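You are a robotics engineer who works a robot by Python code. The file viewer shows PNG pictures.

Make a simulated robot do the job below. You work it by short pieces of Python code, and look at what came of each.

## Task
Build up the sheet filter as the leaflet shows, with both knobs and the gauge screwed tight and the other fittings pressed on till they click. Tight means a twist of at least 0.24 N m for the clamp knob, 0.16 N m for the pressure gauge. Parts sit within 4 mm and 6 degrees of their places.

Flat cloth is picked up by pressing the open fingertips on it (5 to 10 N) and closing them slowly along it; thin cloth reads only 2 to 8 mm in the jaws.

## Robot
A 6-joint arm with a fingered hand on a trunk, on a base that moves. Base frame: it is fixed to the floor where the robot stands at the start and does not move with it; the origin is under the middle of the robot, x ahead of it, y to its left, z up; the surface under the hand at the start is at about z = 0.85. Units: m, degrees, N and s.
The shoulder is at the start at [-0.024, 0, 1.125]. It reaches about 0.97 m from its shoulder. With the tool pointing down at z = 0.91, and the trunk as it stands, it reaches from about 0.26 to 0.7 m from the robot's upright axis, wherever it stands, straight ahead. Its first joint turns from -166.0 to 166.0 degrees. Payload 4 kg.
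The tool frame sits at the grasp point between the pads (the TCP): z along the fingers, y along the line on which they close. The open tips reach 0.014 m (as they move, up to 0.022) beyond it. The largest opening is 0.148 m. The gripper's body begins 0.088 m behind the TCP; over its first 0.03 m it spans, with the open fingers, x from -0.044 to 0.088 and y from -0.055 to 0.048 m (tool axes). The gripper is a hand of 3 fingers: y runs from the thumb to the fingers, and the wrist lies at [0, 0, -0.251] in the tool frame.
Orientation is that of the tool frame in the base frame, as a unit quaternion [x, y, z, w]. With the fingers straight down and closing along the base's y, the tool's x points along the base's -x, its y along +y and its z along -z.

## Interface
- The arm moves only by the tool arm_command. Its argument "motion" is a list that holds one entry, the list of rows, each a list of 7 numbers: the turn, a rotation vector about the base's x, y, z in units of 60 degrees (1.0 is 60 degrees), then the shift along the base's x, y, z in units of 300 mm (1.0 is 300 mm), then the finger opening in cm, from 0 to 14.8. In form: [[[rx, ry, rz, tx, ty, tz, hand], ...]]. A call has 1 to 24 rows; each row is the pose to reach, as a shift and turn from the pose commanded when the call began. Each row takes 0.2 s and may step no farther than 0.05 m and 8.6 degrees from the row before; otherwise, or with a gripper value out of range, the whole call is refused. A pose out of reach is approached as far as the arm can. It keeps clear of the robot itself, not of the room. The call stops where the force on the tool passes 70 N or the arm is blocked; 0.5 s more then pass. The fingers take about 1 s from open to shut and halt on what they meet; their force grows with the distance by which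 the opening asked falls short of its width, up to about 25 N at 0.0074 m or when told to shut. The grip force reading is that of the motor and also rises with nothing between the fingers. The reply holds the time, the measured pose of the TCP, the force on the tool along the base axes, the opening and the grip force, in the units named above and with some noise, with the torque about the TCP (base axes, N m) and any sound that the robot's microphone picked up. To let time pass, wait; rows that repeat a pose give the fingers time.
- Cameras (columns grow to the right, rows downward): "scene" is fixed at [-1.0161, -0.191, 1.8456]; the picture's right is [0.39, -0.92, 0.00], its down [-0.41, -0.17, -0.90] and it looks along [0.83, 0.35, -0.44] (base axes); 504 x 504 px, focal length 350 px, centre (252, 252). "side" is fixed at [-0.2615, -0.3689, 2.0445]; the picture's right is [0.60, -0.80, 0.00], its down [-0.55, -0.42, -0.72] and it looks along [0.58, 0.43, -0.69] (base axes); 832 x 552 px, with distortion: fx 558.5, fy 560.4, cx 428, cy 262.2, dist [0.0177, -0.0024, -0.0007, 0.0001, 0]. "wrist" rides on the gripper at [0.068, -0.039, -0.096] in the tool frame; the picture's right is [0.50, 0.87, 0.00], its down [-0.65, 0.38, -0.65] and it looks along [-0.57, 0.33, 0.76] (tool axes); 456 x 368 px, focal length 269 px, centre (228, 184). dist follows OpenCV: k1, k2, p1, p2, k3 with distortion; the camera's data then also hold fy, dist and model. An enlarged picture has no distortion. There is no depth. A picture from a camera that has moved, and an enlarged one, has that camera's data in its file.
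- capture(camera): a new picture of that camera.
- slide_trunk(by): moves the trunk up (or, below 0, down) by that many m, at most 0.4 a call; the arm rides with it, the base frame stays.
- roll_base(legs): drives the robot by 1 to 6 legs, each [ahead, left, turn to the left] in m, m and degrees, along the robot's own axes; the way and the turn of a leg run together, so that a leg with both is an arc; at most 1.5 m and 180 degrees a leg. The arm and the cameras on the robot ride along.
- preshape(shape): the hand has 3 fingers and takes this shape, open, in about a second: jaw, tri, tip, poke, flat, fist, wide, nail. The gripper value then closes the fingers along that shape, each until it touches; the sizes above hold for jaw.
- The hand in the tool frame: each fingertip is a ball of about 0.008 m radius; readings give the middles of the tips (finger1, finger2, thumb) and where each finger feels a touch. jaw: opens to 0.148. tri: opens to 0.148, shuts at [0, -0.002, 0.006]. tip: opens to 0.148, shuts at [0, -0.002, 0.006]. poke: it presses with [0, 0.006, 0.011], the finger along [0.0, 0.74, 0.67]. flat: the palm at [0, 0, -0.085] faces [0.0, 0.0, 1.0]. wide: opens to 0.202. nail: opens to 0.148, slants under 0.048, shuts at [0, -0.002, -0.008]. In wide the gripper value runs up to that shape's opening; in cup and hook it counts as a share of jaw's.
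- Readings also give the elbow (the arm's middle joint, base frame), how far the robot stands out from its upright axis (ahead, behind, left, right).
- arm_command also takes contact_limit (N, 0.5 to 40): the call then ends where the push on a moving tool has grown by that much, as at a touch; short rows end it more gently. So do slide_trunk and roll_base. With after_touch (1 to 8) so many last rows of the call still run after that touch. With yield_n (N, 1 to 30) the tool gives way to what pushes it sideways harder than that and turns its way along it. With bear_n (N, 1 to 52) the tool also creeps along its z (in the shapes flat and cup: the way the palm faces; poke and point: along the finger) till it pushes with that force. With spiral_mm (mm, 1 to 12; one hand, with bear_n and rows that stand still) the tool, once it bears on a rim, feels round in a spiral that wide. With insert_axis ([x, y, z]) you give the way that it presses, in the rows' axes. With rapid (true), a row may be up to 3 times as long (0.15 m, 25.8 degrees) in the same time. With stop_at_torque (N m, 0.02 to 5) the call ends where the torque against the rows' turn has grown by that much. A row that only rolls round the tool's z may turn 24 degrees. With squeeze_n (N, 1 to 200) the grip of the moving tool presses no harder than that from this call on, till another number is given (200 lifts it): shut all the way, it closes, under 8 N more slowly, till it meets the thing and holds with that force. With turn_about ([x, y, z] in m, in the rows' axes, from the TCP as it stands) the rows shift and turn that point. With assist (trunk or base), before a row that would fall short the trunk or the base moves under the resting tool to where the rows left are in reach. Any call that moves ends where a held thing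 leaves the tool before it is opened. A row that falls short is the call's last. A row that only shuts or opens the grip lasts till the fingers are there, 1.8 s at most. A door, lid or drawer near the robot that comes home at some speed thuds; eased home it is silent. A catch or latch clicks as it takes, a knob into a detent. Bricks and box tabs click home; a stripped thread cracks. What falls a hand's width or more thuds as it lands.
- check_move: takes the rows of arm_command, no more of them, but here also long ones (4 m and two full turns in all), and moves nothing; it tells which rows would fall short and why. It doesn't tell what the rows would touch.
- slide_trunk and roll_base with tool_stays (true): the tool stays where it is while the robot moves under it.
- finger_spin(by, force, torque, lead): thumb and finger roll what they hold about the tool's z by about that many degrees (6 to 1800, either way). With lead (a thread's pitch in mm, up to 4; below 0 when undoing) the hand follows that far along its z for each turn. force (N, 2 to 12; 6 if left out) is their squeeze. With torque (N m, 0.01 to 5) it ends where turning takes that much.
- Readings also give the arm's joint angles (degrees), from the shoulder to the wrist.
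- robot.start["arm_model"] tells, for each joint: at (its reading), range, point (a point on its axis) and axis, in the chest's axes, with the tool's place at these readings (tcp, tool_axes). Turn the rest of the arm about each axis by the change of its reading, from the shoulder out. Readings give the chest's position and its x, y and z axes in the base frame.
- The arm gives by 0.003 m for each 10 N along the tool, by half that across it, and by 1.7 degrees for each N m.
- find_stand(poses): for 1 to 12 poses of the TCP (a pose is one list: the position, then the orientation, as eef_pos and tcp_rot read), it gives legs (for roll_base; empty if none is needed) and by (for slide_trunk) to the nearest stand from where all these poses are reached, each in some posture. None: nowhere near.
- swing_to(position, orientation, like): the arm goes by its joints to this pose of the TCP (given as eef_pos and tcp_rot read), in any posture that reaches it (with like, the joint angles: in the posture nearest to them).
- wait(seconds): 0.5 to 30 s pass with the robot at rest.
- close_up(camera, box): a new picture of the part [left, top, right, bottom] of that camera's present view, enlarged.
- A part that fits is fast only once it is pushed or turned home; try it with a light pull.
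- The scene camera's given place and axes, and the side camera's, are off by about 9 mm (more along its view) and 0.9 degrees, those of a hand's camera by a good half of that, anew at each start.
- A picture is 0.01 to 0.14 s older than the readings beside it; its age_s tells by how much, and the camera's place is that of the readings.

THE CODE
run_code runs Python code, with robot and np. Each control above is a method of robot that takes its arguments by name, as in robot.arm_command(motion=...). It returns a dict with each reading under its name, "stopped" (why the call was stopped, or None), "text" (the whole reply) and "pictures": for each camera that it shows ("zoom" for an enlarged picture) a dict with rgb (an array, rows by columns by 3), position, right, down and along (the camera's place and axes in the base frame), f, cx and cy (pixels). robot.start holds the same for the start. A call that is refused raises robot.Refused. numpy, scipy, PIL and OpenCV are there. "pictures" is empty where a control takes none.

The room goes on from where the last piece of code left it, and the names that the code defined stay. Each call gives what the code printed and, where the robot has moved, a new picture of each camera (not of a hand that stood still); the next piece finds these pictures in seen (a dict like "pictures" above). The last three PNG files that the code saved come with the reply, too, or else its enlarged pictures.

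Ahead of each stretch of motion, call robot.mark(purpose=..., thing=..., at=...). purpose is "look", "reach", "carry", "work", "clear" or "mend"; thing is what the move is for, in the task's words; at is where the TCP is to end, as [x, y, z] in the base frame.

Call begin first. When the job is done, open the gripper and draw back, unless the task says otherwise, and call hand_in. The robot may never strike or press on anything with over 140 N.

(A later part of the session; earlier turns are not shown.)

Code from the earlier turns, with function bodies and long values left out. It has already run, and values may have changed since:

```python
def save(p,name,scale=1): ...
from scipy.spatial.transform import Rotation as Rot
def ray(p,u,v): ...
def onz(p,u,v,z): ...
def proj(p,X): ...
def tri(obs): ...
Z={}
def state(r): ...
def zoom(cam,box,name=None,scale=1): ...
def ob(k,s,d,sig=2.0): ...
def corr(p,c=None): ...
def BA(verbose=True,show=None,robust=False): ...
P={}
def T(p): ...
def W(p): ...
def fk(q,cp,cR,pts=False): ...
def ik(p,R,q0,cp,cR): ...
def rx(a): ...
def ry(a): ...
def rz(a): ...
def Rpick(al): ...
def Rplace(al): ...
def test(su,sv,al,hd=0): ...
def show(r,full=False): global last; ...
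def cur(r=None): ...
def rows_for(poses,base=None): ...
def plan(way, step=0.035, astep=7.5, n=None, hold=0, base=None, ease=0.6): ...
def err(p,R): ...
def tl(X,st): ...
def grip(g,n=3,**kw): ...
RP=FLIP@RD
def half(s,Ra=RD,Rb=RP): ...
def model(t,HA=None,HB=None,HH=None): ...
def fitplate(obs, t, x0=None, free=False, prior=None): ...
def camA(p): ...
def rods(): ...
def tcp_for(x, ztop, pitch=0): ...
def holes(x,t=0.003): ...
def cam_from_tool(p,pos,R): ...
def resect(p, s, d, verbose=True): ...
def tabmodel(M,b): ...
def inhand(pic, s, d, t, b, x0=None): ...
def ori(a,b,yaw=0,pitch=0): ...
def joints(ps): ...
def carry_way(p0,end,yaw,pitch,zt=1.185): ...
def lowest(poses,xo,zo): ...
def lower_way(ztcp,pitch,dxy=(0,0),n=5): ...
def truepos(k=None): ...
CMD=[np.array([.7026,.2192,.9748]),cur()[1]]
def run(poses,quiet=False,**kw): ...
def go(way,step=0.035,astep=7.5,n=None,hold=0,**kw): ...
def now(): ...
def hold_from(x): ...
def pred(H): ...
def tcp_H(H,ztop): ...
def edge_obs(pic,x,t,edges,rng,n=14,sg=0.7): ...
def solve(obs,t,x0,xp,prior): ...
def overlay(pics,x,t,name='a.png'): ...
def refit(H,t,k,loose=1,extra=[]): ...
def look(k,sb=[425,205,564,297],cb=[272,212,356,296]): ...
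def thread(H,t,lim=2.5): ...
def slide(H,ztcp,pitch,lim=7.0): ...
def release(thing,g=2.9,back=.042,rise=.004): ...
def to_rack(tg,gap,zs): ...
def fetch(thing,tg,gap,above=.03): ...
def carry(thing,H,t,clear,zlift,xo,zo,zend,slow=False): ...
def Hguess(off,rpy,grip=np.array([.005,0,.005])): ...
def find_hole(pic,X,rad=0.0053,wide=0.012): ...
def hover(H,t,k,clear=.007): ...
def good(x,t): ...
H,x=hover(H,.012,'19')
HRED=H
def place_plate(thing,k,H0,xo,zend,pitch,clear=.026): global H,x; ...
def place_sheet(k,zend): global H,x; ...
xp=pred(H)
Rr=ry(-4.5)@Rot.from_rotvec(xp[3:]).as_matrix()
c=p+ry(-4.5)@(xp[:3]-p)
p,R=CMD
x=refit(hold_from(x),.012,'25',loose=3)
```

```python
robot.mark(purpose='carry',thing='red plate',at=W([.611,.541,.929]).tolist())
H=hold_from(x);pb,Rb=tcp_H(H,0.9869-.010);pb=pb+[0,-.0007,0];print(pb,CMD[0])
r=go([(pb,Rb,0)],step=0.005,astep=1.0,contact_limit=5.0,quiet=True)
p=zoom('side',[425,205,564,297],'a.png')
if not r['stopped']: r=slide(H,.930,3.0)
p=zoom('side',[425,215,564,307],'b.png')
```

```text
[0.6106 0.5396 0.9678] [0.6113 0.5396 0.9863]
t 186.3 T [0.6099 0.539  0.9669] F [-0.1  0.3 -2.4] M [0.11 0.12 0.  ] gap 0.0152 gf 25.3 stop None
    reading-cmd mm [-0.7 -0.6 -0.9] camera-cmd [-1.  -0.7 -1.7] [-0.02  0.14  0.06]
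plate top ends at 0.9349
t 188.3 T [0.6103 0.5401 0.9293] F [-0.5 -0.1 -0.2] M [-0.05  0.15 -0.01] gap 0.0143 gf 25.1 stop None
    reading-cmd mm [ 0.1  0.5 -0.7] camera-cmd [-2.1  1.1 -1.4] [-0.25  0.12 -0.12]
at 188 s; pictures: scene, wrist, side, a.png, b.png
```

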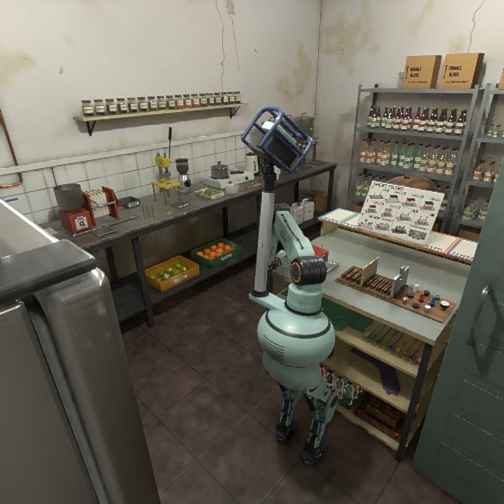

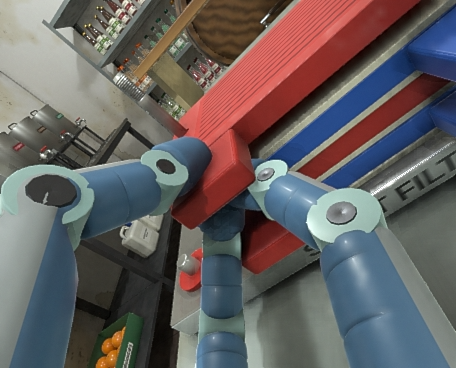

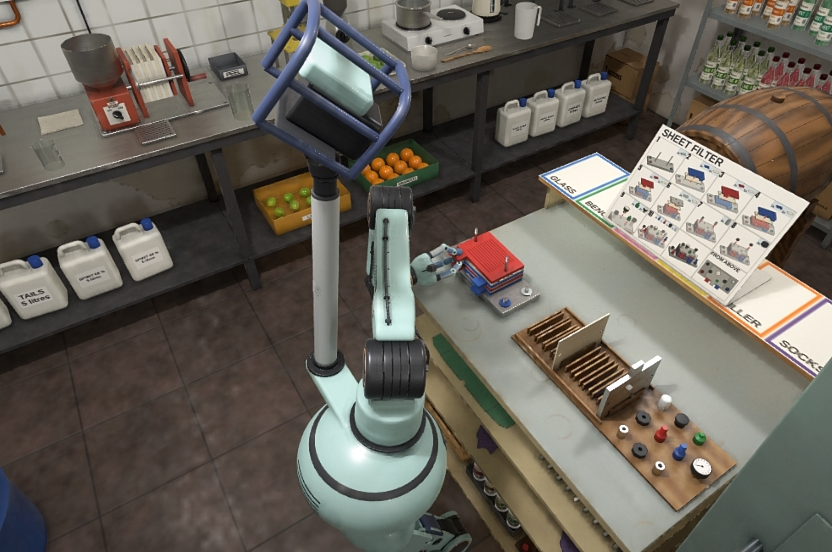

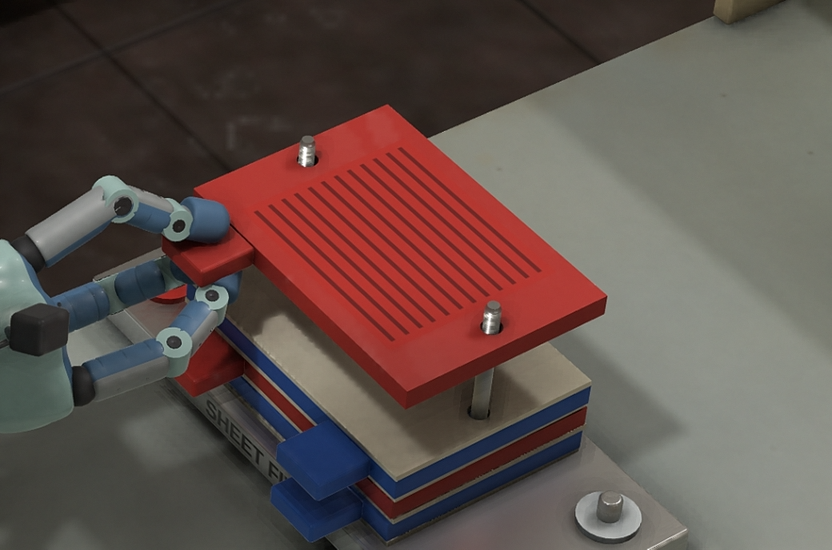

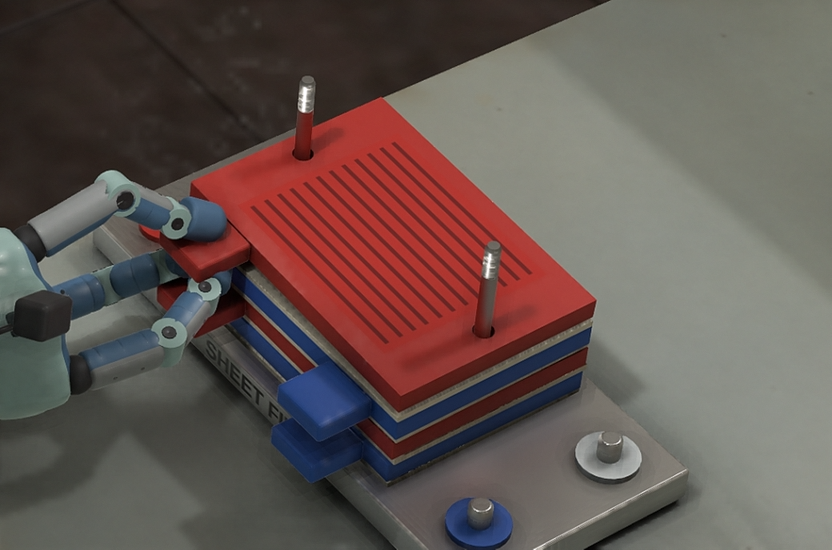

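```python
r=release('red plate',2.6)
p=zoom('side',[425,215,564,307],'c.png')
if not r['stopped']:
    r=fetch('filter sheet',np.array([.7022,.1278,.9735]),2.1)
    if not r['stopped']: r=grip(0)
```

```text
t 189.6 T [0.6104 0.5403 0.929 ] F [-1.1  0.6 -1. ] M [ 0.05  0.03 -0.01] gap 0.0221 gf 0.1 stop None
    mean force: [-0.3, 0.5, -0.35] | fingertips: [[0.0027, 0.0086, 0.0013], [-0.0132, 0.0055, 0.0025], [-0.0005, -0.016, 0.0042]] | touch: [[0.0037, 0.0038, 0.0103], [-0.024, 0.0198, -0.009], [-0.0019, -0.0096, 0.0038]] | joints allow a turn about the tool's z of: [190.0, -140.0]
t 191.1 T [0.5675 0.5446 0.9316] F [-0.7  1.1 -0.1] M [0.   0.   0.01] gap 0.0234 gf 0.1 stop None
    reading-cmd mm [-1.  -0.1 -2.4] camera-cmd [-2.2  0.2 -0.7] [-0.37  0.12 -0.01]
max joint step [ 8.  5.  4.  9.  4. 10.] min|J5| 47.0 end [  5.  22.  98.   1.  53. -95.] 0.0
t 195.6 T [0.7011 0.1297 1.0033] F [-0.6  0.3  0. ] M [ 0.02 -0.    0.  ] gap 0.0221 gf 0.1 stop None
    reading-cmd mm [-1.1  1.9 -0.2] camera-cmd [-1.5  3.2 -1.3] [-0.23 -0.04  0.02]
t 197.3 T [0.7035 0.1285 0.9726] F [0.7 0.1 0.5] M [0.01 0.03 0.01] gap 0.0221 gf 0.1 stop None
    reading-cmd mm [ 1.3  0.7 -0.9] camera-cmd [ 0.9  1.3 -1.9] [-0.32 -0.18  0.13]
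t 198.8 T [0.7033 0.1285 0.9726] F [ 0.2  0.6 -0.2] M [0.   0.   0.02] gap 0.0026 gf 24.9 stop None
    mean force: [0.1, 0.0, 0.16] | fingertips: [[0.0051, 0.0024, 0.0049], [-0.0056, 0.0026, 0.0048], [0.0002, -0.0094, 0.0053]] | touch: [-, -, [0.0, -0.0052, 0.0051]] | joints allow a turn about the tool's z of: [260.0, -70.0]
at 199 s; pictures: scene, wrist, side, c.png
```

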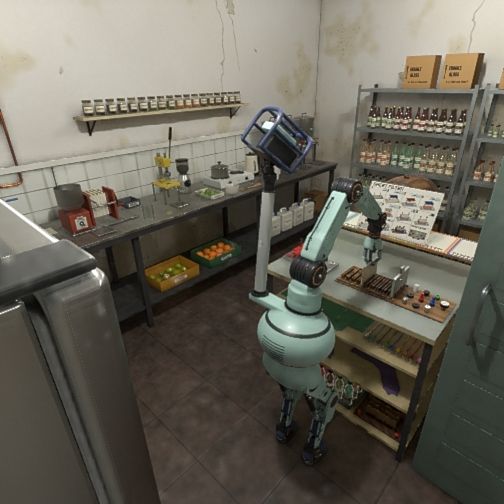

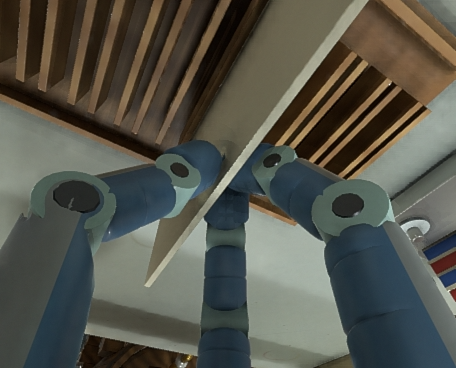

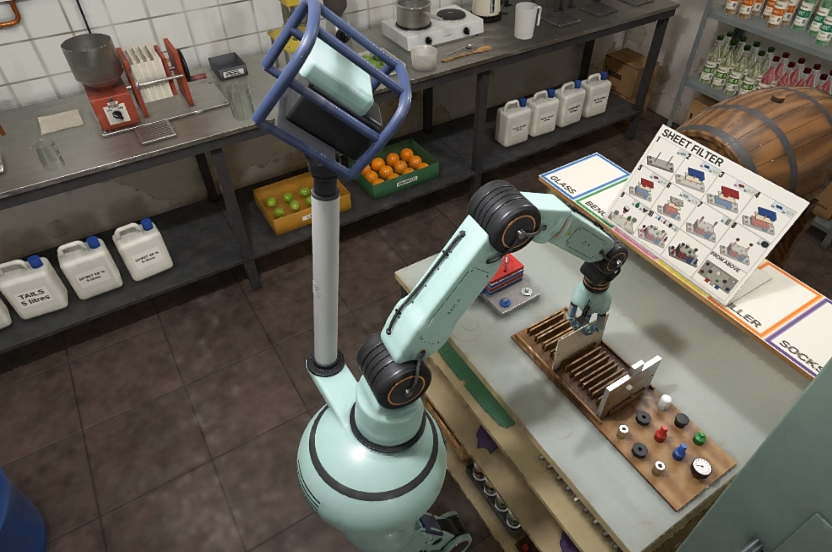

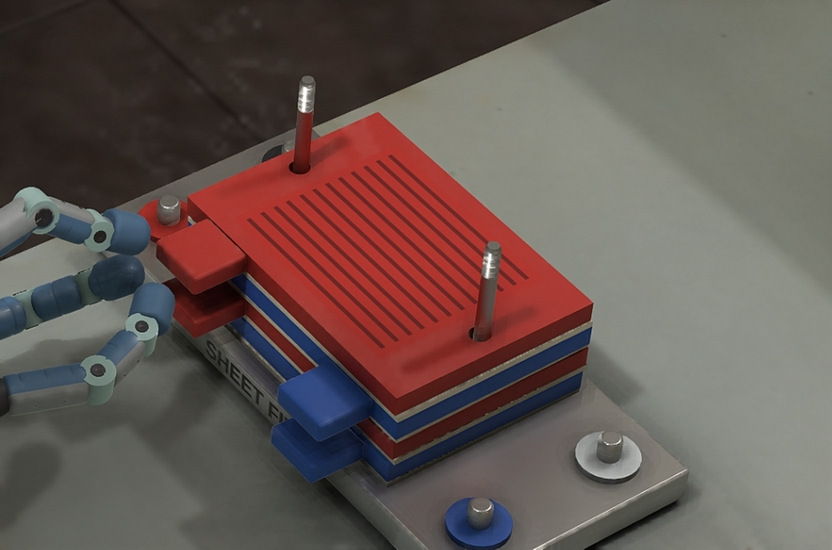

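```python
CMD[0]=CMD[0]+[-.0005,.0006,-.0004]
def good(x,t,lim=.007):
    M=model(t);R=Rot.from_rotvec(x[3:6]).as_matrix()
    return max(np.linalg.norm((x[:3]+R@M[h+'b']-T(P[rd]))[:2]) for h,rd in(('hL','rodL'),('hR','rodR')))<lim
HS=(np.array([.002,-.0006,.0578]),RP.T@Rot.from_rotvec([0,1.4,-.2],degrees=True).as_matrix())
place_sheet('26',.958)
```

```text
23 [0.996, 1.006, 1.013, 1.016, 1.019, 1.024, 1.028, 1.033, 1.036, 1.037, 1.038, 1.039, 1.041, 1.042, 1.041, 1.04, 1.038, 1.035, 1.032, 1.025, 1.013, 1.0, 1.0]
max joint step [5. 6. 3. 7. 6. 6.] min|J5| 60.0 end [ -57.   46.  125. -125.   94.   -7.] 0.0
t 200.5 T [0.7047 0.1277 1.1119] F [0.5 0.5 0.1] M [ 0.01 -0.01 -0.02] gap 0.0026 gf 24.7 stop None
    reading-cmd mm [ 3.  -0.7 -0.1] camera-cmd [ 0.  -1.7 -0.5] [-0.    0.    0.02]
t 205.4 T [0.6347 0.4949 0.9959] F [-0.  -0.2 -0.6] M [0.04 0.03 0.01] gap 0.0026 gf 25.3 stop None
    fingertips: [[0.0051, 0.0024, 0.0049], [-0.0056, 0.0026, 0.0048], [0.0002, -0.0094, 0.0053]] | touch: [-, -, [0.0, -0.005, 0.0047]] | joints allow a turn about the tool's z of: [180.0, -160.0]
    reading-cmd mm [ 1.6 -0.8 -4. ] camera-cmd [ 1.6 -0.4 -5.7] [-0.05  0.05  0.29]
hole side [303.5 122.8] pred [303.5 123.5] size mm 10.4 6.4
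hole side [494.  282.5] pred [493.5 282.5] size mm 10.5 6.8
hole scene [299.2 184.7] pred [299.5 184.5] size mm 10.8 4.3
pose [0.691  0.4974 0.9975] [-0.939   0.0411  1.8231] [] sd [0.42 0.45 0.5 ] [0.12 1.8  0.11]
res [ 0.  -0.  -0.2 -0.2  0.6  0.4 -0.5  1.   0.2 -0.5 -0.   0.3]
fit [0.6905 0.4969 0.9981] [-0.9   0.4   1.85] inliers 81 of 82 wrist shift [ 0.1 -0.1  0.5]
hL minus rod, mm [-1.8  1.9  7. ]
hR minus rod, mm [0.9 2.5 9.3]
t 206.8 T [0.636  0.4929 0.9743] F [ 0.4 -0.2  0.1] M [-0.02  0.02 -0.01] gap 0.0026 gf 25.1 stop None
    reading-cmd mm [ 0.9 -1.1 -1.2] camera-cmd [-0.3 -2.  -0.7] [-0.49 -0.16  0.12]
rodL [104. 100.  92.] [226. 217. 192.]
rodR [105. 101.  93.] [217. 209. 184.]
plate top ends at 0.9507
t 208.0 T [0.634  0.4937 0.9575] F [-3.1 -0.6  0.8] M [-0.   -0.05 -0.01] gap 0.0027 gf 25.1 stop None
    reading-cmd mm [-1.5 -0.3 -0.5] camera-cmd [-1.1  0.2 -1.1] [-0.14 -0.08  0.22]
t 209.0 T [0.6363 0.4926 0.9566] F [ 0.7 -1.   2.2] M [0.03 0.06 0.01] gap 0.019 gf 0.1 stop None
    mean force: [-1.92, 0.4, 0.99] | fingertips: [[0.0132, 0.0082, 0.0044], [-0.0149, 0.0079, 0.0048], [-0.0001, -0.0161, 0.0045]] | touch: [[0.0282, 0.0243, -0.0048], [-0.0366, 0.0281, -0.0259], -] | joints allow a turn about the tool's z of: [180.0, -160.0]
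t 210.5 T [0.5962 0.4939 0.9612] F [ 0.1 -0.2 -0.4] M [-0.01  0.02  0.01] gap 0.0168 gf 0.1 stop None
    reading-cmd mm [ 0.7 -0.1 -2.8] camera-cmd [-0.1 -0.3 -2.7] [-0.25  0.2   0.17]
at 211 s; pictures: scene, wrist, side, a.png, b.png
```

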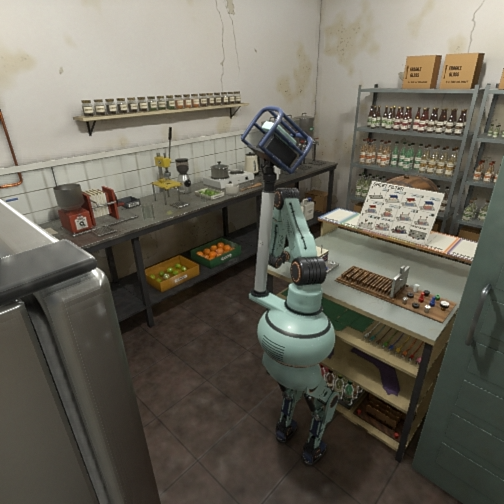

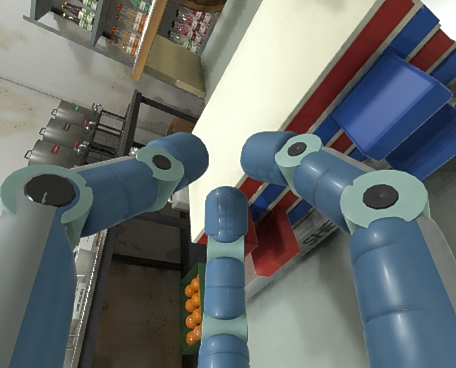

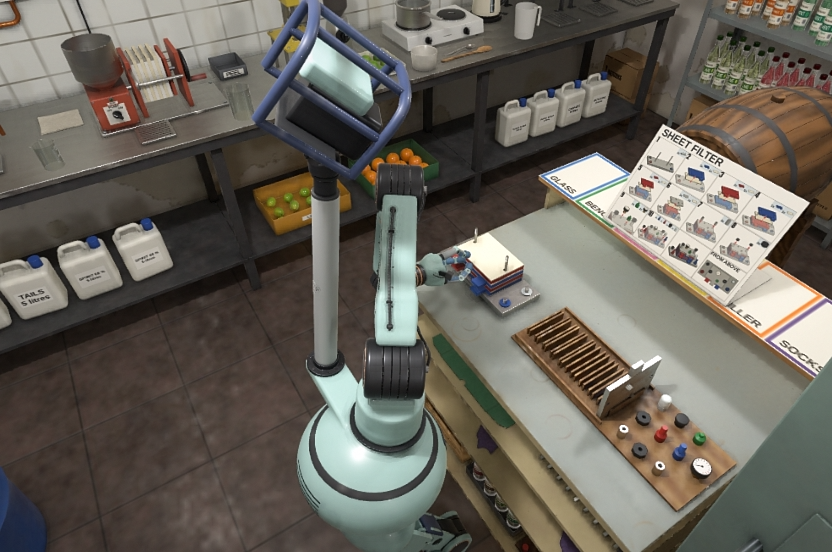

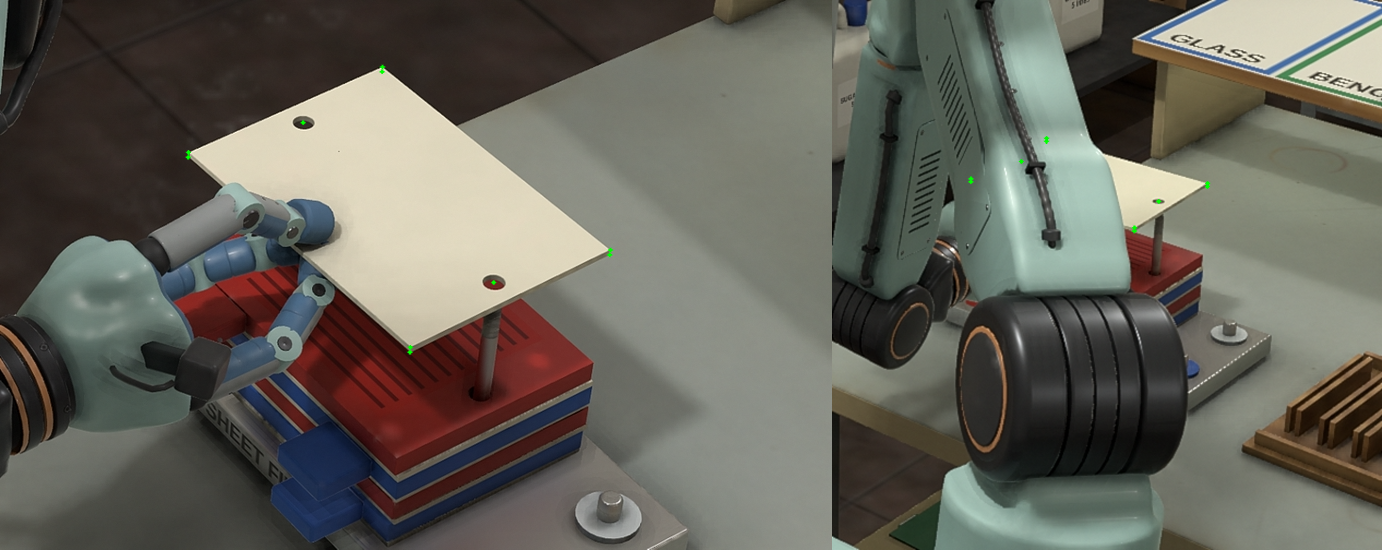

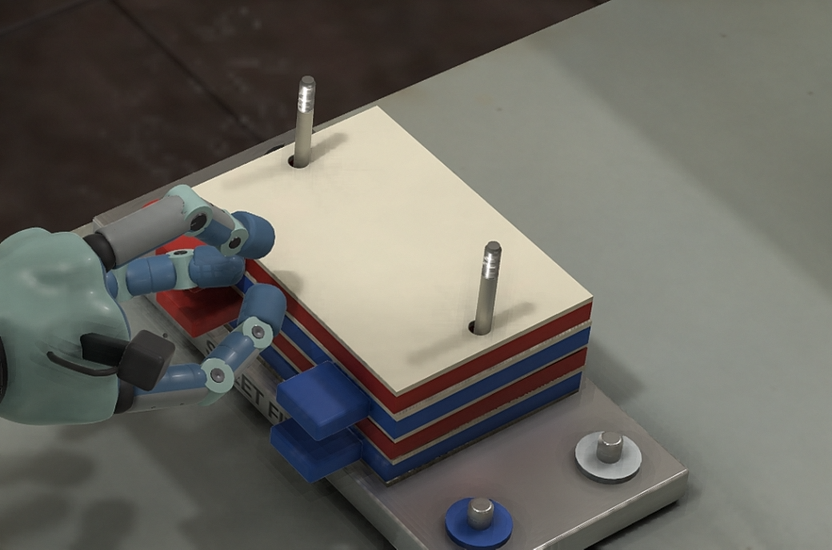

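```python
Z['si27']=zoom('side',[575,345,714,437],'a.png',1.5)
Z['sc27']=zoom('scene',[375,245,459,329],'b.png',1.5)
for nm,oo in dict(vent=[('sc_rack',844/2,625/2),('si_rack',806/1.5,579/1.5)],gauge=[('sc_rack',846/2,716/2),('si_rack',823/1.5,625/1.5)]).items():
    X,e=tri([(corr(Z[k]),u,v) for k,u,v in oo]);print(nm,T(X),e)
```

```text
vent [ 0.6852 -0.0498  0.9442] [4.6276616926849594e-05, 4.627661692685698e-05]
gauge [ 0.7178 -0.0478  0.884 ] [0.000289440569892156, 0.00028944056989202476]
at 211 s; pictures: a.png, b.png
```

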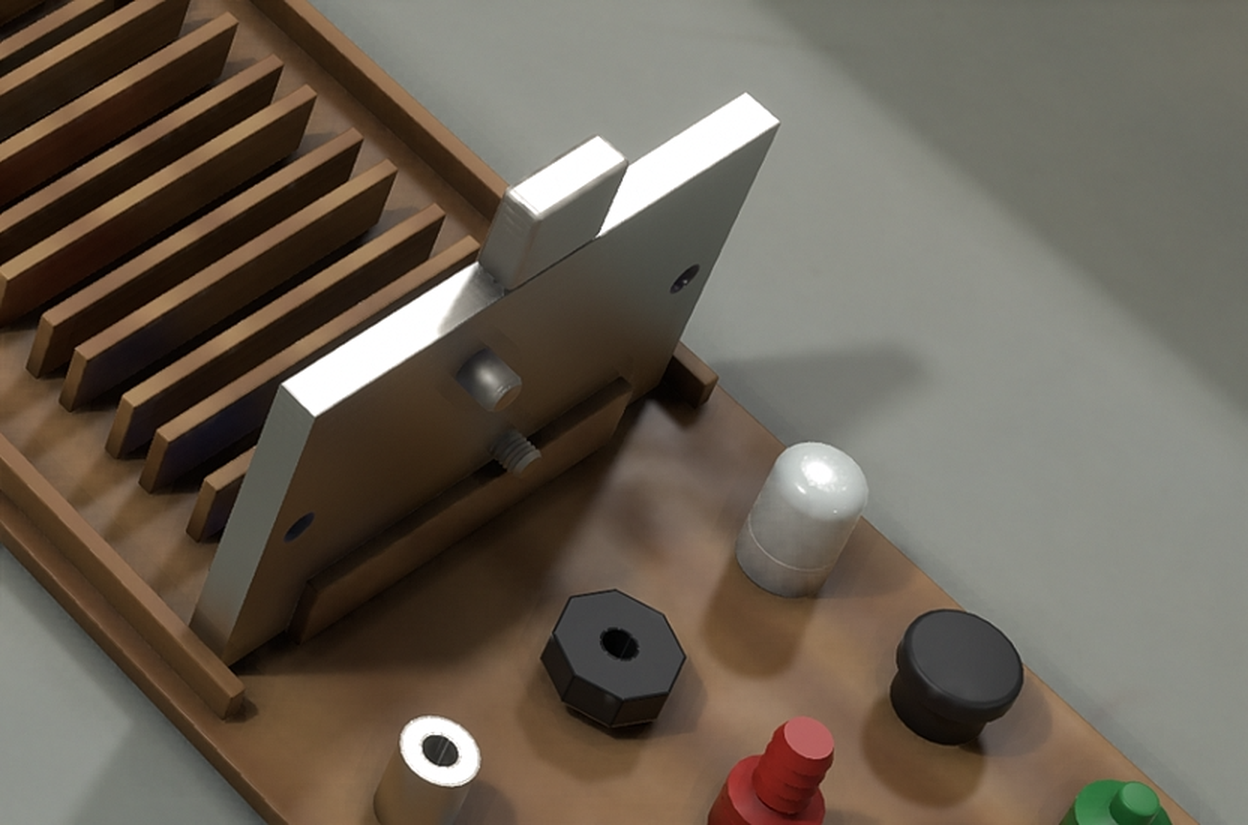

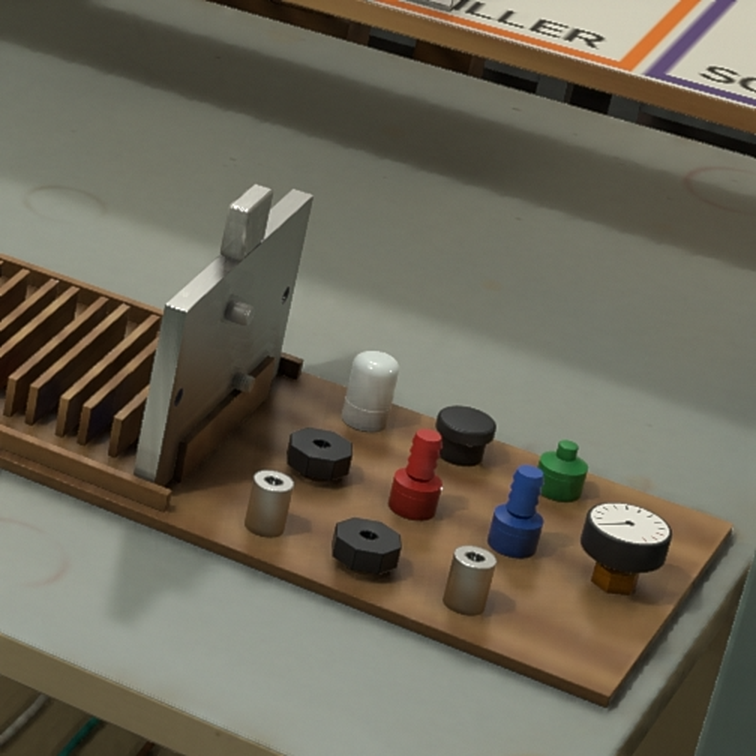

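```python
r=fetch('head plate',np.array([.7030,-.0315,.969]),3.3,.055)
if not r['stopped']: r=grip(0)
Z['w28']=zoom('wrist',[0,0,456,368],'a.png',2)
```

```text
max joint step [ 8.  6.  7. 11.  6. 13.] min|J5| 35.0 end [  23.   26.   88.    3.   59. -114.] 0.0
t 215.0 T [ 0.7031 -0.0339  1.0235] F [ 0.5 -0.1  0.2] M [-0.02 -0.02  0.  ] gap 0.0332 gf 0.0 stop None
    reading-cmd mm [ 0.1 -2.4 -0.5] camera-cmd [-1.4 -1.7  0.2] [-0.11 -0.02  0.38]
t 217.7 T [ 0.7024 -0.0322  0.9683] F [-0.3  0.4  0.9] M [ 0.01 -0.02  0.02] gap 0.0332 gf 0.0 stop None
    reading-cmd mm [-0.6 -0.7 -0.7] camera-cmd [-0.6 -0.   0.3] [-0.09 -0.13  0.49]
t 219.9 T [ 0.7035 -0.032   0.9674] F [-1.1 -0.5 -2.5] M [-0.04  0.01  0.01] gap 0.0149 gf 24.8 stop None
    mean force: [-0.57, 0.16, 0.09] | fingertips: [[0.0031, 0.0053, 0.0045], [-0.0073, 0.0045, 0.0018], [-0.0004, -0.0172, 0.0055]] | touch: [-, -, [0.0007, -0.0112, 0.0053]] | joints allow a turn about the tool's z of: [280.0, -50.0]
at 220 s; pictures: scene, wrist, side, a.png
```

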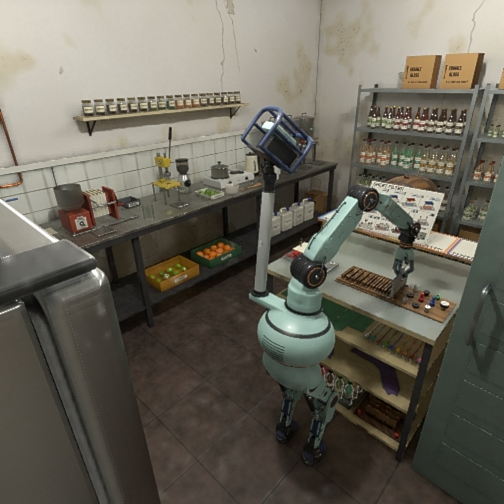

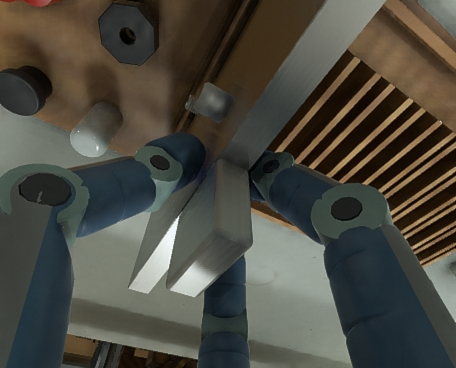

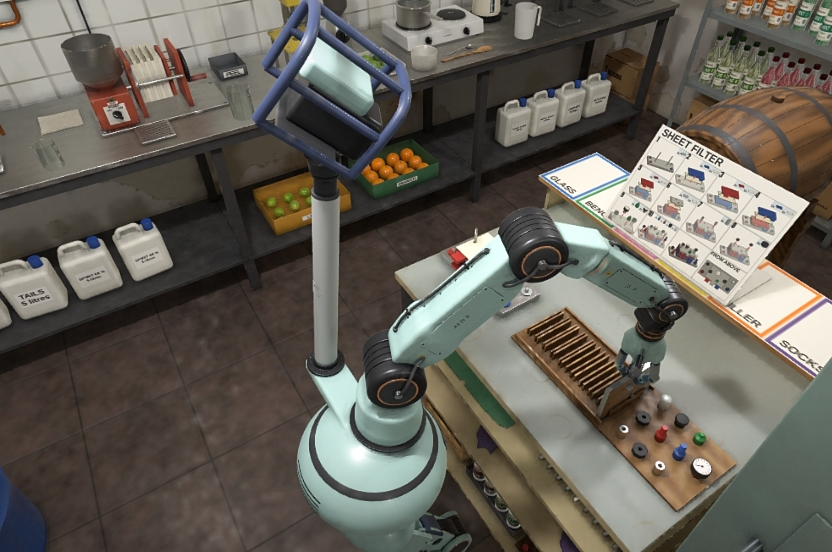

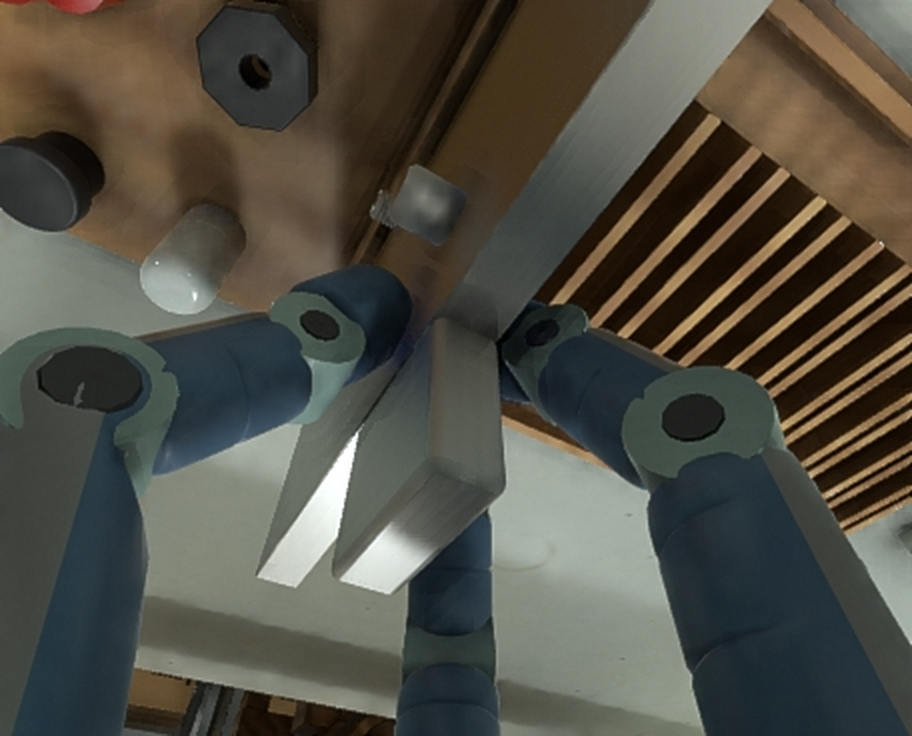

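```python
H=Hguess([.0535,.0,.0105],[0,3.0,0]);t=.012;clear=.024
p0,R0=CMD;pe,Re=tcp_H(H,0.9869+t+clear);dR=Rot.from_matrix(Re@RP.T).as_rotvec();zl=1.10
robot.mark(purpose='carry',thing='head plate',at=W([pe[0],pe[1],.955]).tolist())
up=[(np.array([p0[0],p0[1],p0[2]+(zl-p0[2])*f]),R0,0) for f in [.02,.07,.16,.3,.48,.66,.82,.94,1,1]]
r=run(up);wt=-T(r['wrist_force'])[2]
if not r['stopped'] and wt<5.0:
    o=lambda a,b:Rot.from_rotvec(dR*b).as_matrix()@ori(a,b)
    L=lambda s,z:np.array([p0[0]+(pe[0]-p0[0])*s,p0[1]+(pe[1]-p0[1])*s,z])
    way=[(L(.08,zl+.02),o(.13,.11),0),(L(.3,zl+.035),o(.36,.33),0),(L(.6,zl+.025),o(.62,.6),0),(L(.86,1.085),o(.83,.82),0),(L(.98,pe[2]+.025),o(.96,.96),0),(pe,Re,0)]
    ps=plan(way,step=0.036,astep=7.0,n=23,hold=1,base=tuple(CMD));print(len(ps),lowest(ps,0,-.006));joints(ps)
    r=run(ps)
    look('29',[425,195,564,287],[272,205,356,289]);save(Z['si29'],'b.png',1.5)
    x=refit(H,.012,'29',loose=3)
```

```text
t 222.6 T [ 0.7034 -0.0312  1.0972] F [-0.3  0.1 -6.8] M [ 0.06 -0.04  0.  ] gap 0.0149 gf 24.7 stop None
    fingertips: [[0.0031, 0.0053, 0.0045], [-0.0073, 0.0045, 0.0018], [-0.0004, -0.0172, 0.0055]] | touch: [-, -, [0.0006, -0.0126, 0.0056]] | joints allow a turn about the tool's z of: [280.0, -50.0]
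    reading-cmd mm [ 0.4  0.3 -2.8] camera-cmd [-0.2  1.1 -4.3] [-0.09 -0.13  0.49]
at 223 s; pictures: scene, wrist, side
```

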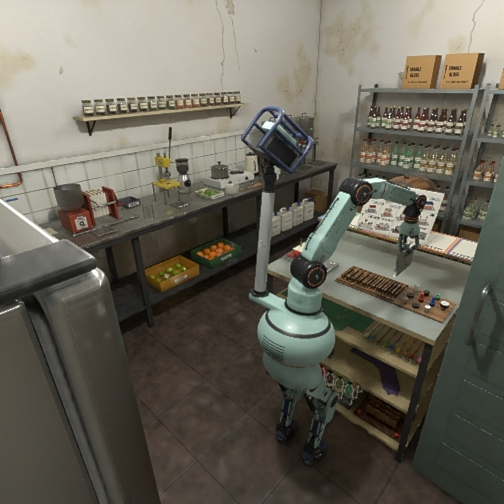

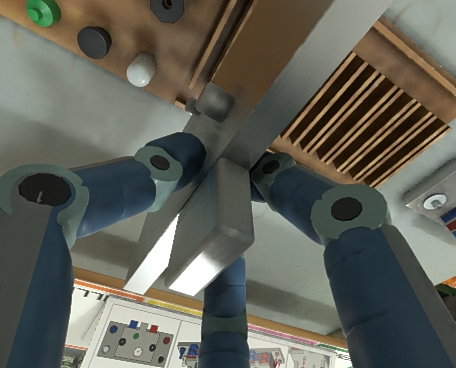

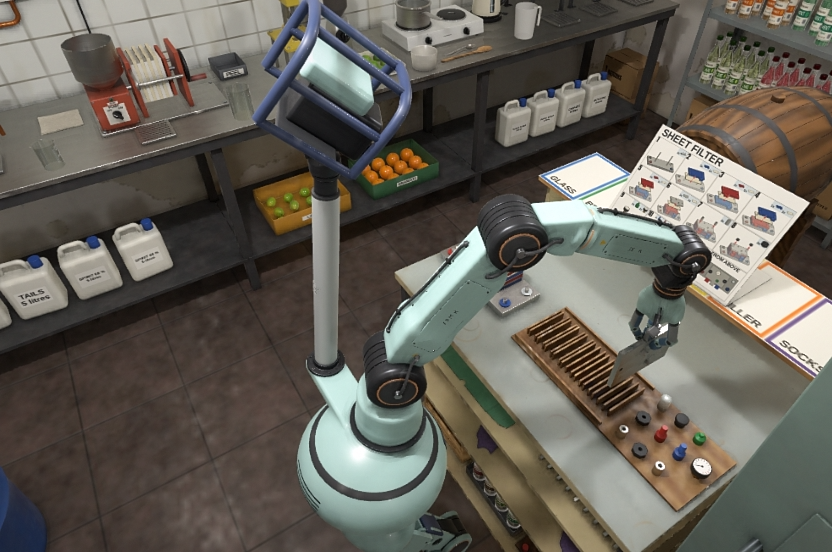

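```python
o=lambda a,b:ori(a,b)
way=[(L(.07,1.112) if False else np.array([.698,.005,1.112]),ori(.13,.11),0),(np.array([.685,.11,1.118]),ori(.38,.35),0),(np.array([.668,.24,1.11]),ori(.62,.6),0)]
ps=plan(way,step=0.03,astep=5.5,hold=2,base=tuple(CMD));print(len(ps),lowest(ps,0,-.006));joints(ps)
r=run(ps)
Z['w30']=zoom('wrist',[0,0,456,368],'a.png',2)
```

```text
19 [0.988, 0.993, 0.997, 1.0, 1.002, 1.005, 1.008, 1.012, 1.016, 1.021, 1.023, 1.026, 1.03, 1.033, 1.037, 1.041, 1.043, 1.043, 1.043]
max joint step [4. 2. 4. 7. 3. 7.] min|J5| 47.0 end [-32.   3. 128. -81.  52. -54.] 0.0
t 226.6 T [0.6666 0.2401 1.11  ] F [-0.4 -1.1 -6.5] M [ 0.12  0.23 -0.02] gap 0.0149 gf 25.1 stop None
    mean force: [0.32, 0.04, -6.31] | fingertips: [[0.0024, 0.0058, 0.004], [-0.008, 0.0048, 0.0021], [-0.0004, -0.0172, 0.0055]] | touch: [-, -, [0.0001, -0.0127, 0.0048]] | joints allow a turn about the tool's z of: [220.0, -110.0]
    reading-cmd mm [-1.4  0.1  0. ] camera-cmd [-1.2  0.8  0. ] [0.02 0.15 0.29]
at 227 s; pictures: scene, wrist, side, a.png
```

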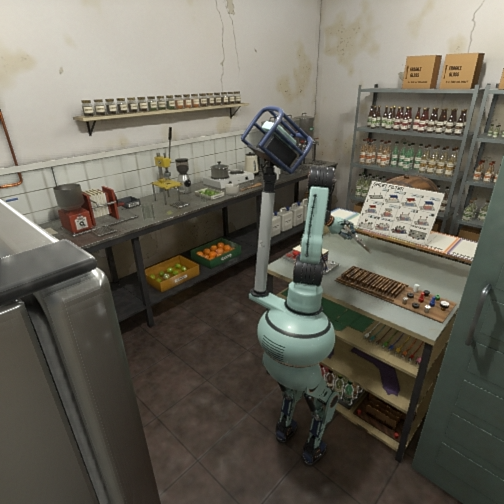

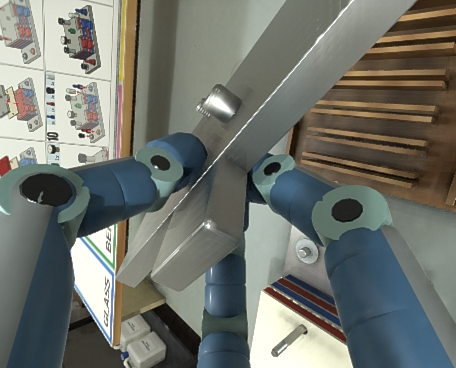

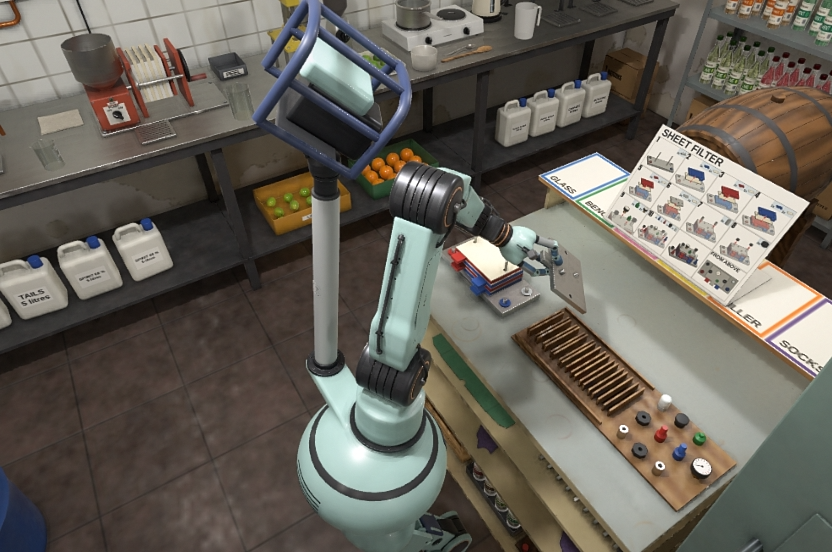

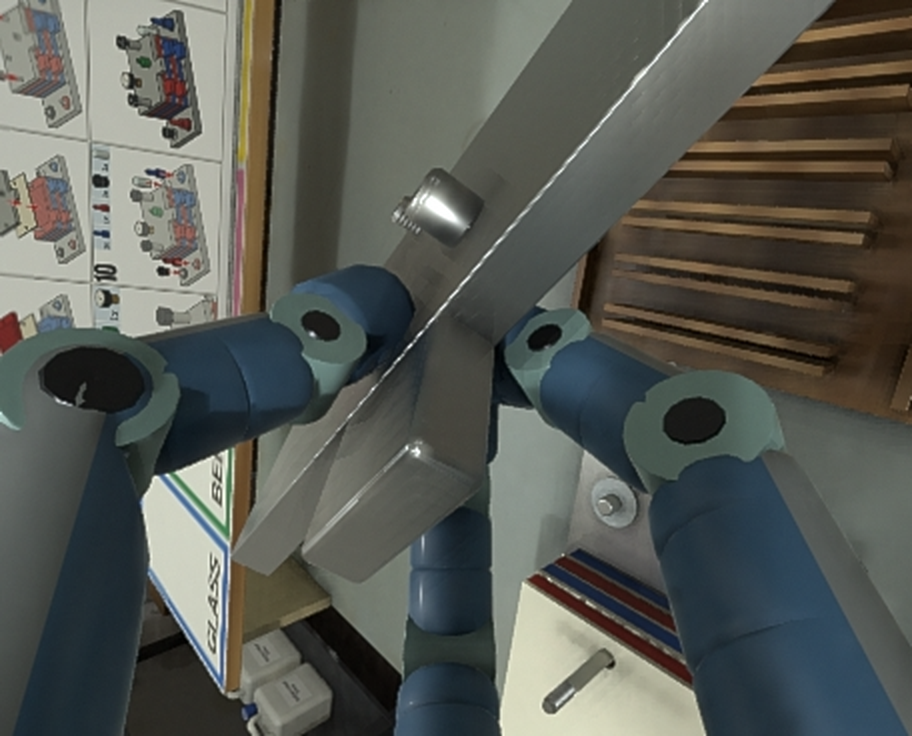

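```python
x0=np.r_[.054,0,.01,0,0,0]
for k,d in [('w28',[('FL',(257,575)),('FLb',(296,587)),('FL-FR',(652,0)),('FLb-FRb',(771,0)),('tL',(331,574)),('tLb',(391,595)),('tR',(431,461)),('tRb',(503,489))]),
  ('w30',[('FL',(232,553)),('FLb',(269,574)),('FL-FR',(706,0)),('FLb-FRb',(833,0)),('BL-BR',(573,0)),('BL-BR',(460,160)),('tL',(300,548)),('tLb',(358,582)),('tR',(416,447)),('tRb',(484,483))])]:
    inhand(Z[k],2,d,.012,0,x0)
```

```text
in hand [54.3  4.2 11.2] roll,pitch,yaw [ 0.2  -1.29 -0.54] rms 0.83
in hand [55.7  2.9  4.2] roll,pitch,yaw [ 5.23  5.94 -1.23] rms 1.26
at 227 s; pictures: none, as the robot has not moved
```

```python
H=Hguess([.0555,.003,.0105],[6.5,9,-1.3]);clear=.032
pe,Re=tcp_H(H,0.9869+.012+clear);dR=Rot.from_matrix(Re@RP.T).as_rotvec();print(pe)
o=lambda a,b,c:Rot.from_rotvec(dR*c).as_matrix()@ori(a,b)
way=[(np.array([.655,.35,1.10]),o(.8,.78,.4),0),(np.array([.641,.46,1.072]),o(.95,.95,.82),0),(pe,Re,0)]
ps=plan(way,step=0.024,astep=4.0,hold=2,base=tuple(CMD));print(len(ps),lowest(ps,0,-.006));joints(ps)
r=run(ps)
look('31',[425,195,564,287],[272,205,356,289]);save(Z['si31'],'b.png',1.5);save(Z['w31'],'c.png',2)
try: x=refit(H,.012,'31',loose=3)
except Exception as e: print(e)
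```

```text
[0.6363 0.4903 1.0197]
20 [1.045, 1.049, 1.052, 1.056, 1.06, 1.063, 1.065, 1.068, 1.071, 1.073, 1.075, 1.075, 1.075, 1.07, 1.06, 1.043, 1.019, 1.009, 1.009, 1.009]
max joint step [2. 5. 2. 4. 4. 4.] min|J5| 53.0 end [ -55.   48.  126. -129.  103.  -12.] 0.0
t 231.4 T [0.638  0.4893 1.0189] F [-0.3 -0.3 -6.8] M [-0.01  0.3  -0.02] gap 0.0144 gf 24.6 stop None
    mean force: [0.05, 0.08, -6.68] | fingertips: [[0.0023, 0.0067, 0.0042], [-0.0085, 0.0059, 0.0033], [-0.0004, -0.0172, 0.0055]] | touch: [-, -, [-0.0007, -0.0117, 0.0042]] | joints allow a turn about the tool's z of: [180.0, -160.0]
    reading-cmd mm [ 1.7 -1.  -0.8] camera-cmd [ 1.3 -1.6 -1.1] [-0.42  0.05 -0.07]
hole side [319.1 136.4] pred [319.5 135.5] size mm 10.5 6.2
hole side [502.1 310.7] pred [501.5 310.5] size mm 10.6 6.7
hole scene [304.5 204.7] pred [304.5 204.5] size mm 10.8 4.4
pose [0.6906 0.4911 1.0263] [ 1.4512  0.055  -0.5343] [] sd [0.43 0.46 0.5 ] [0.11 3.6  0.12]
res [-0.  -0.  -0.5 -0.5  1.2  0.9 -0.3 -0.4 -0.8  0.5  0.  -0.3]
fit [0.6901 0.4907 1.027 ] [ 1.45  1.26 -0.45] inliers 140 of 149 wrist shift [ 0.2 -0.2 -1.1]
hL minus rod, mm [ 0.5 -3.9 29.9]
hR minus rod, mm [-2.6 -3.5 26.3]
at 231 s; pictures: scene, wrist, side, b.png, c.png, a.png
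```

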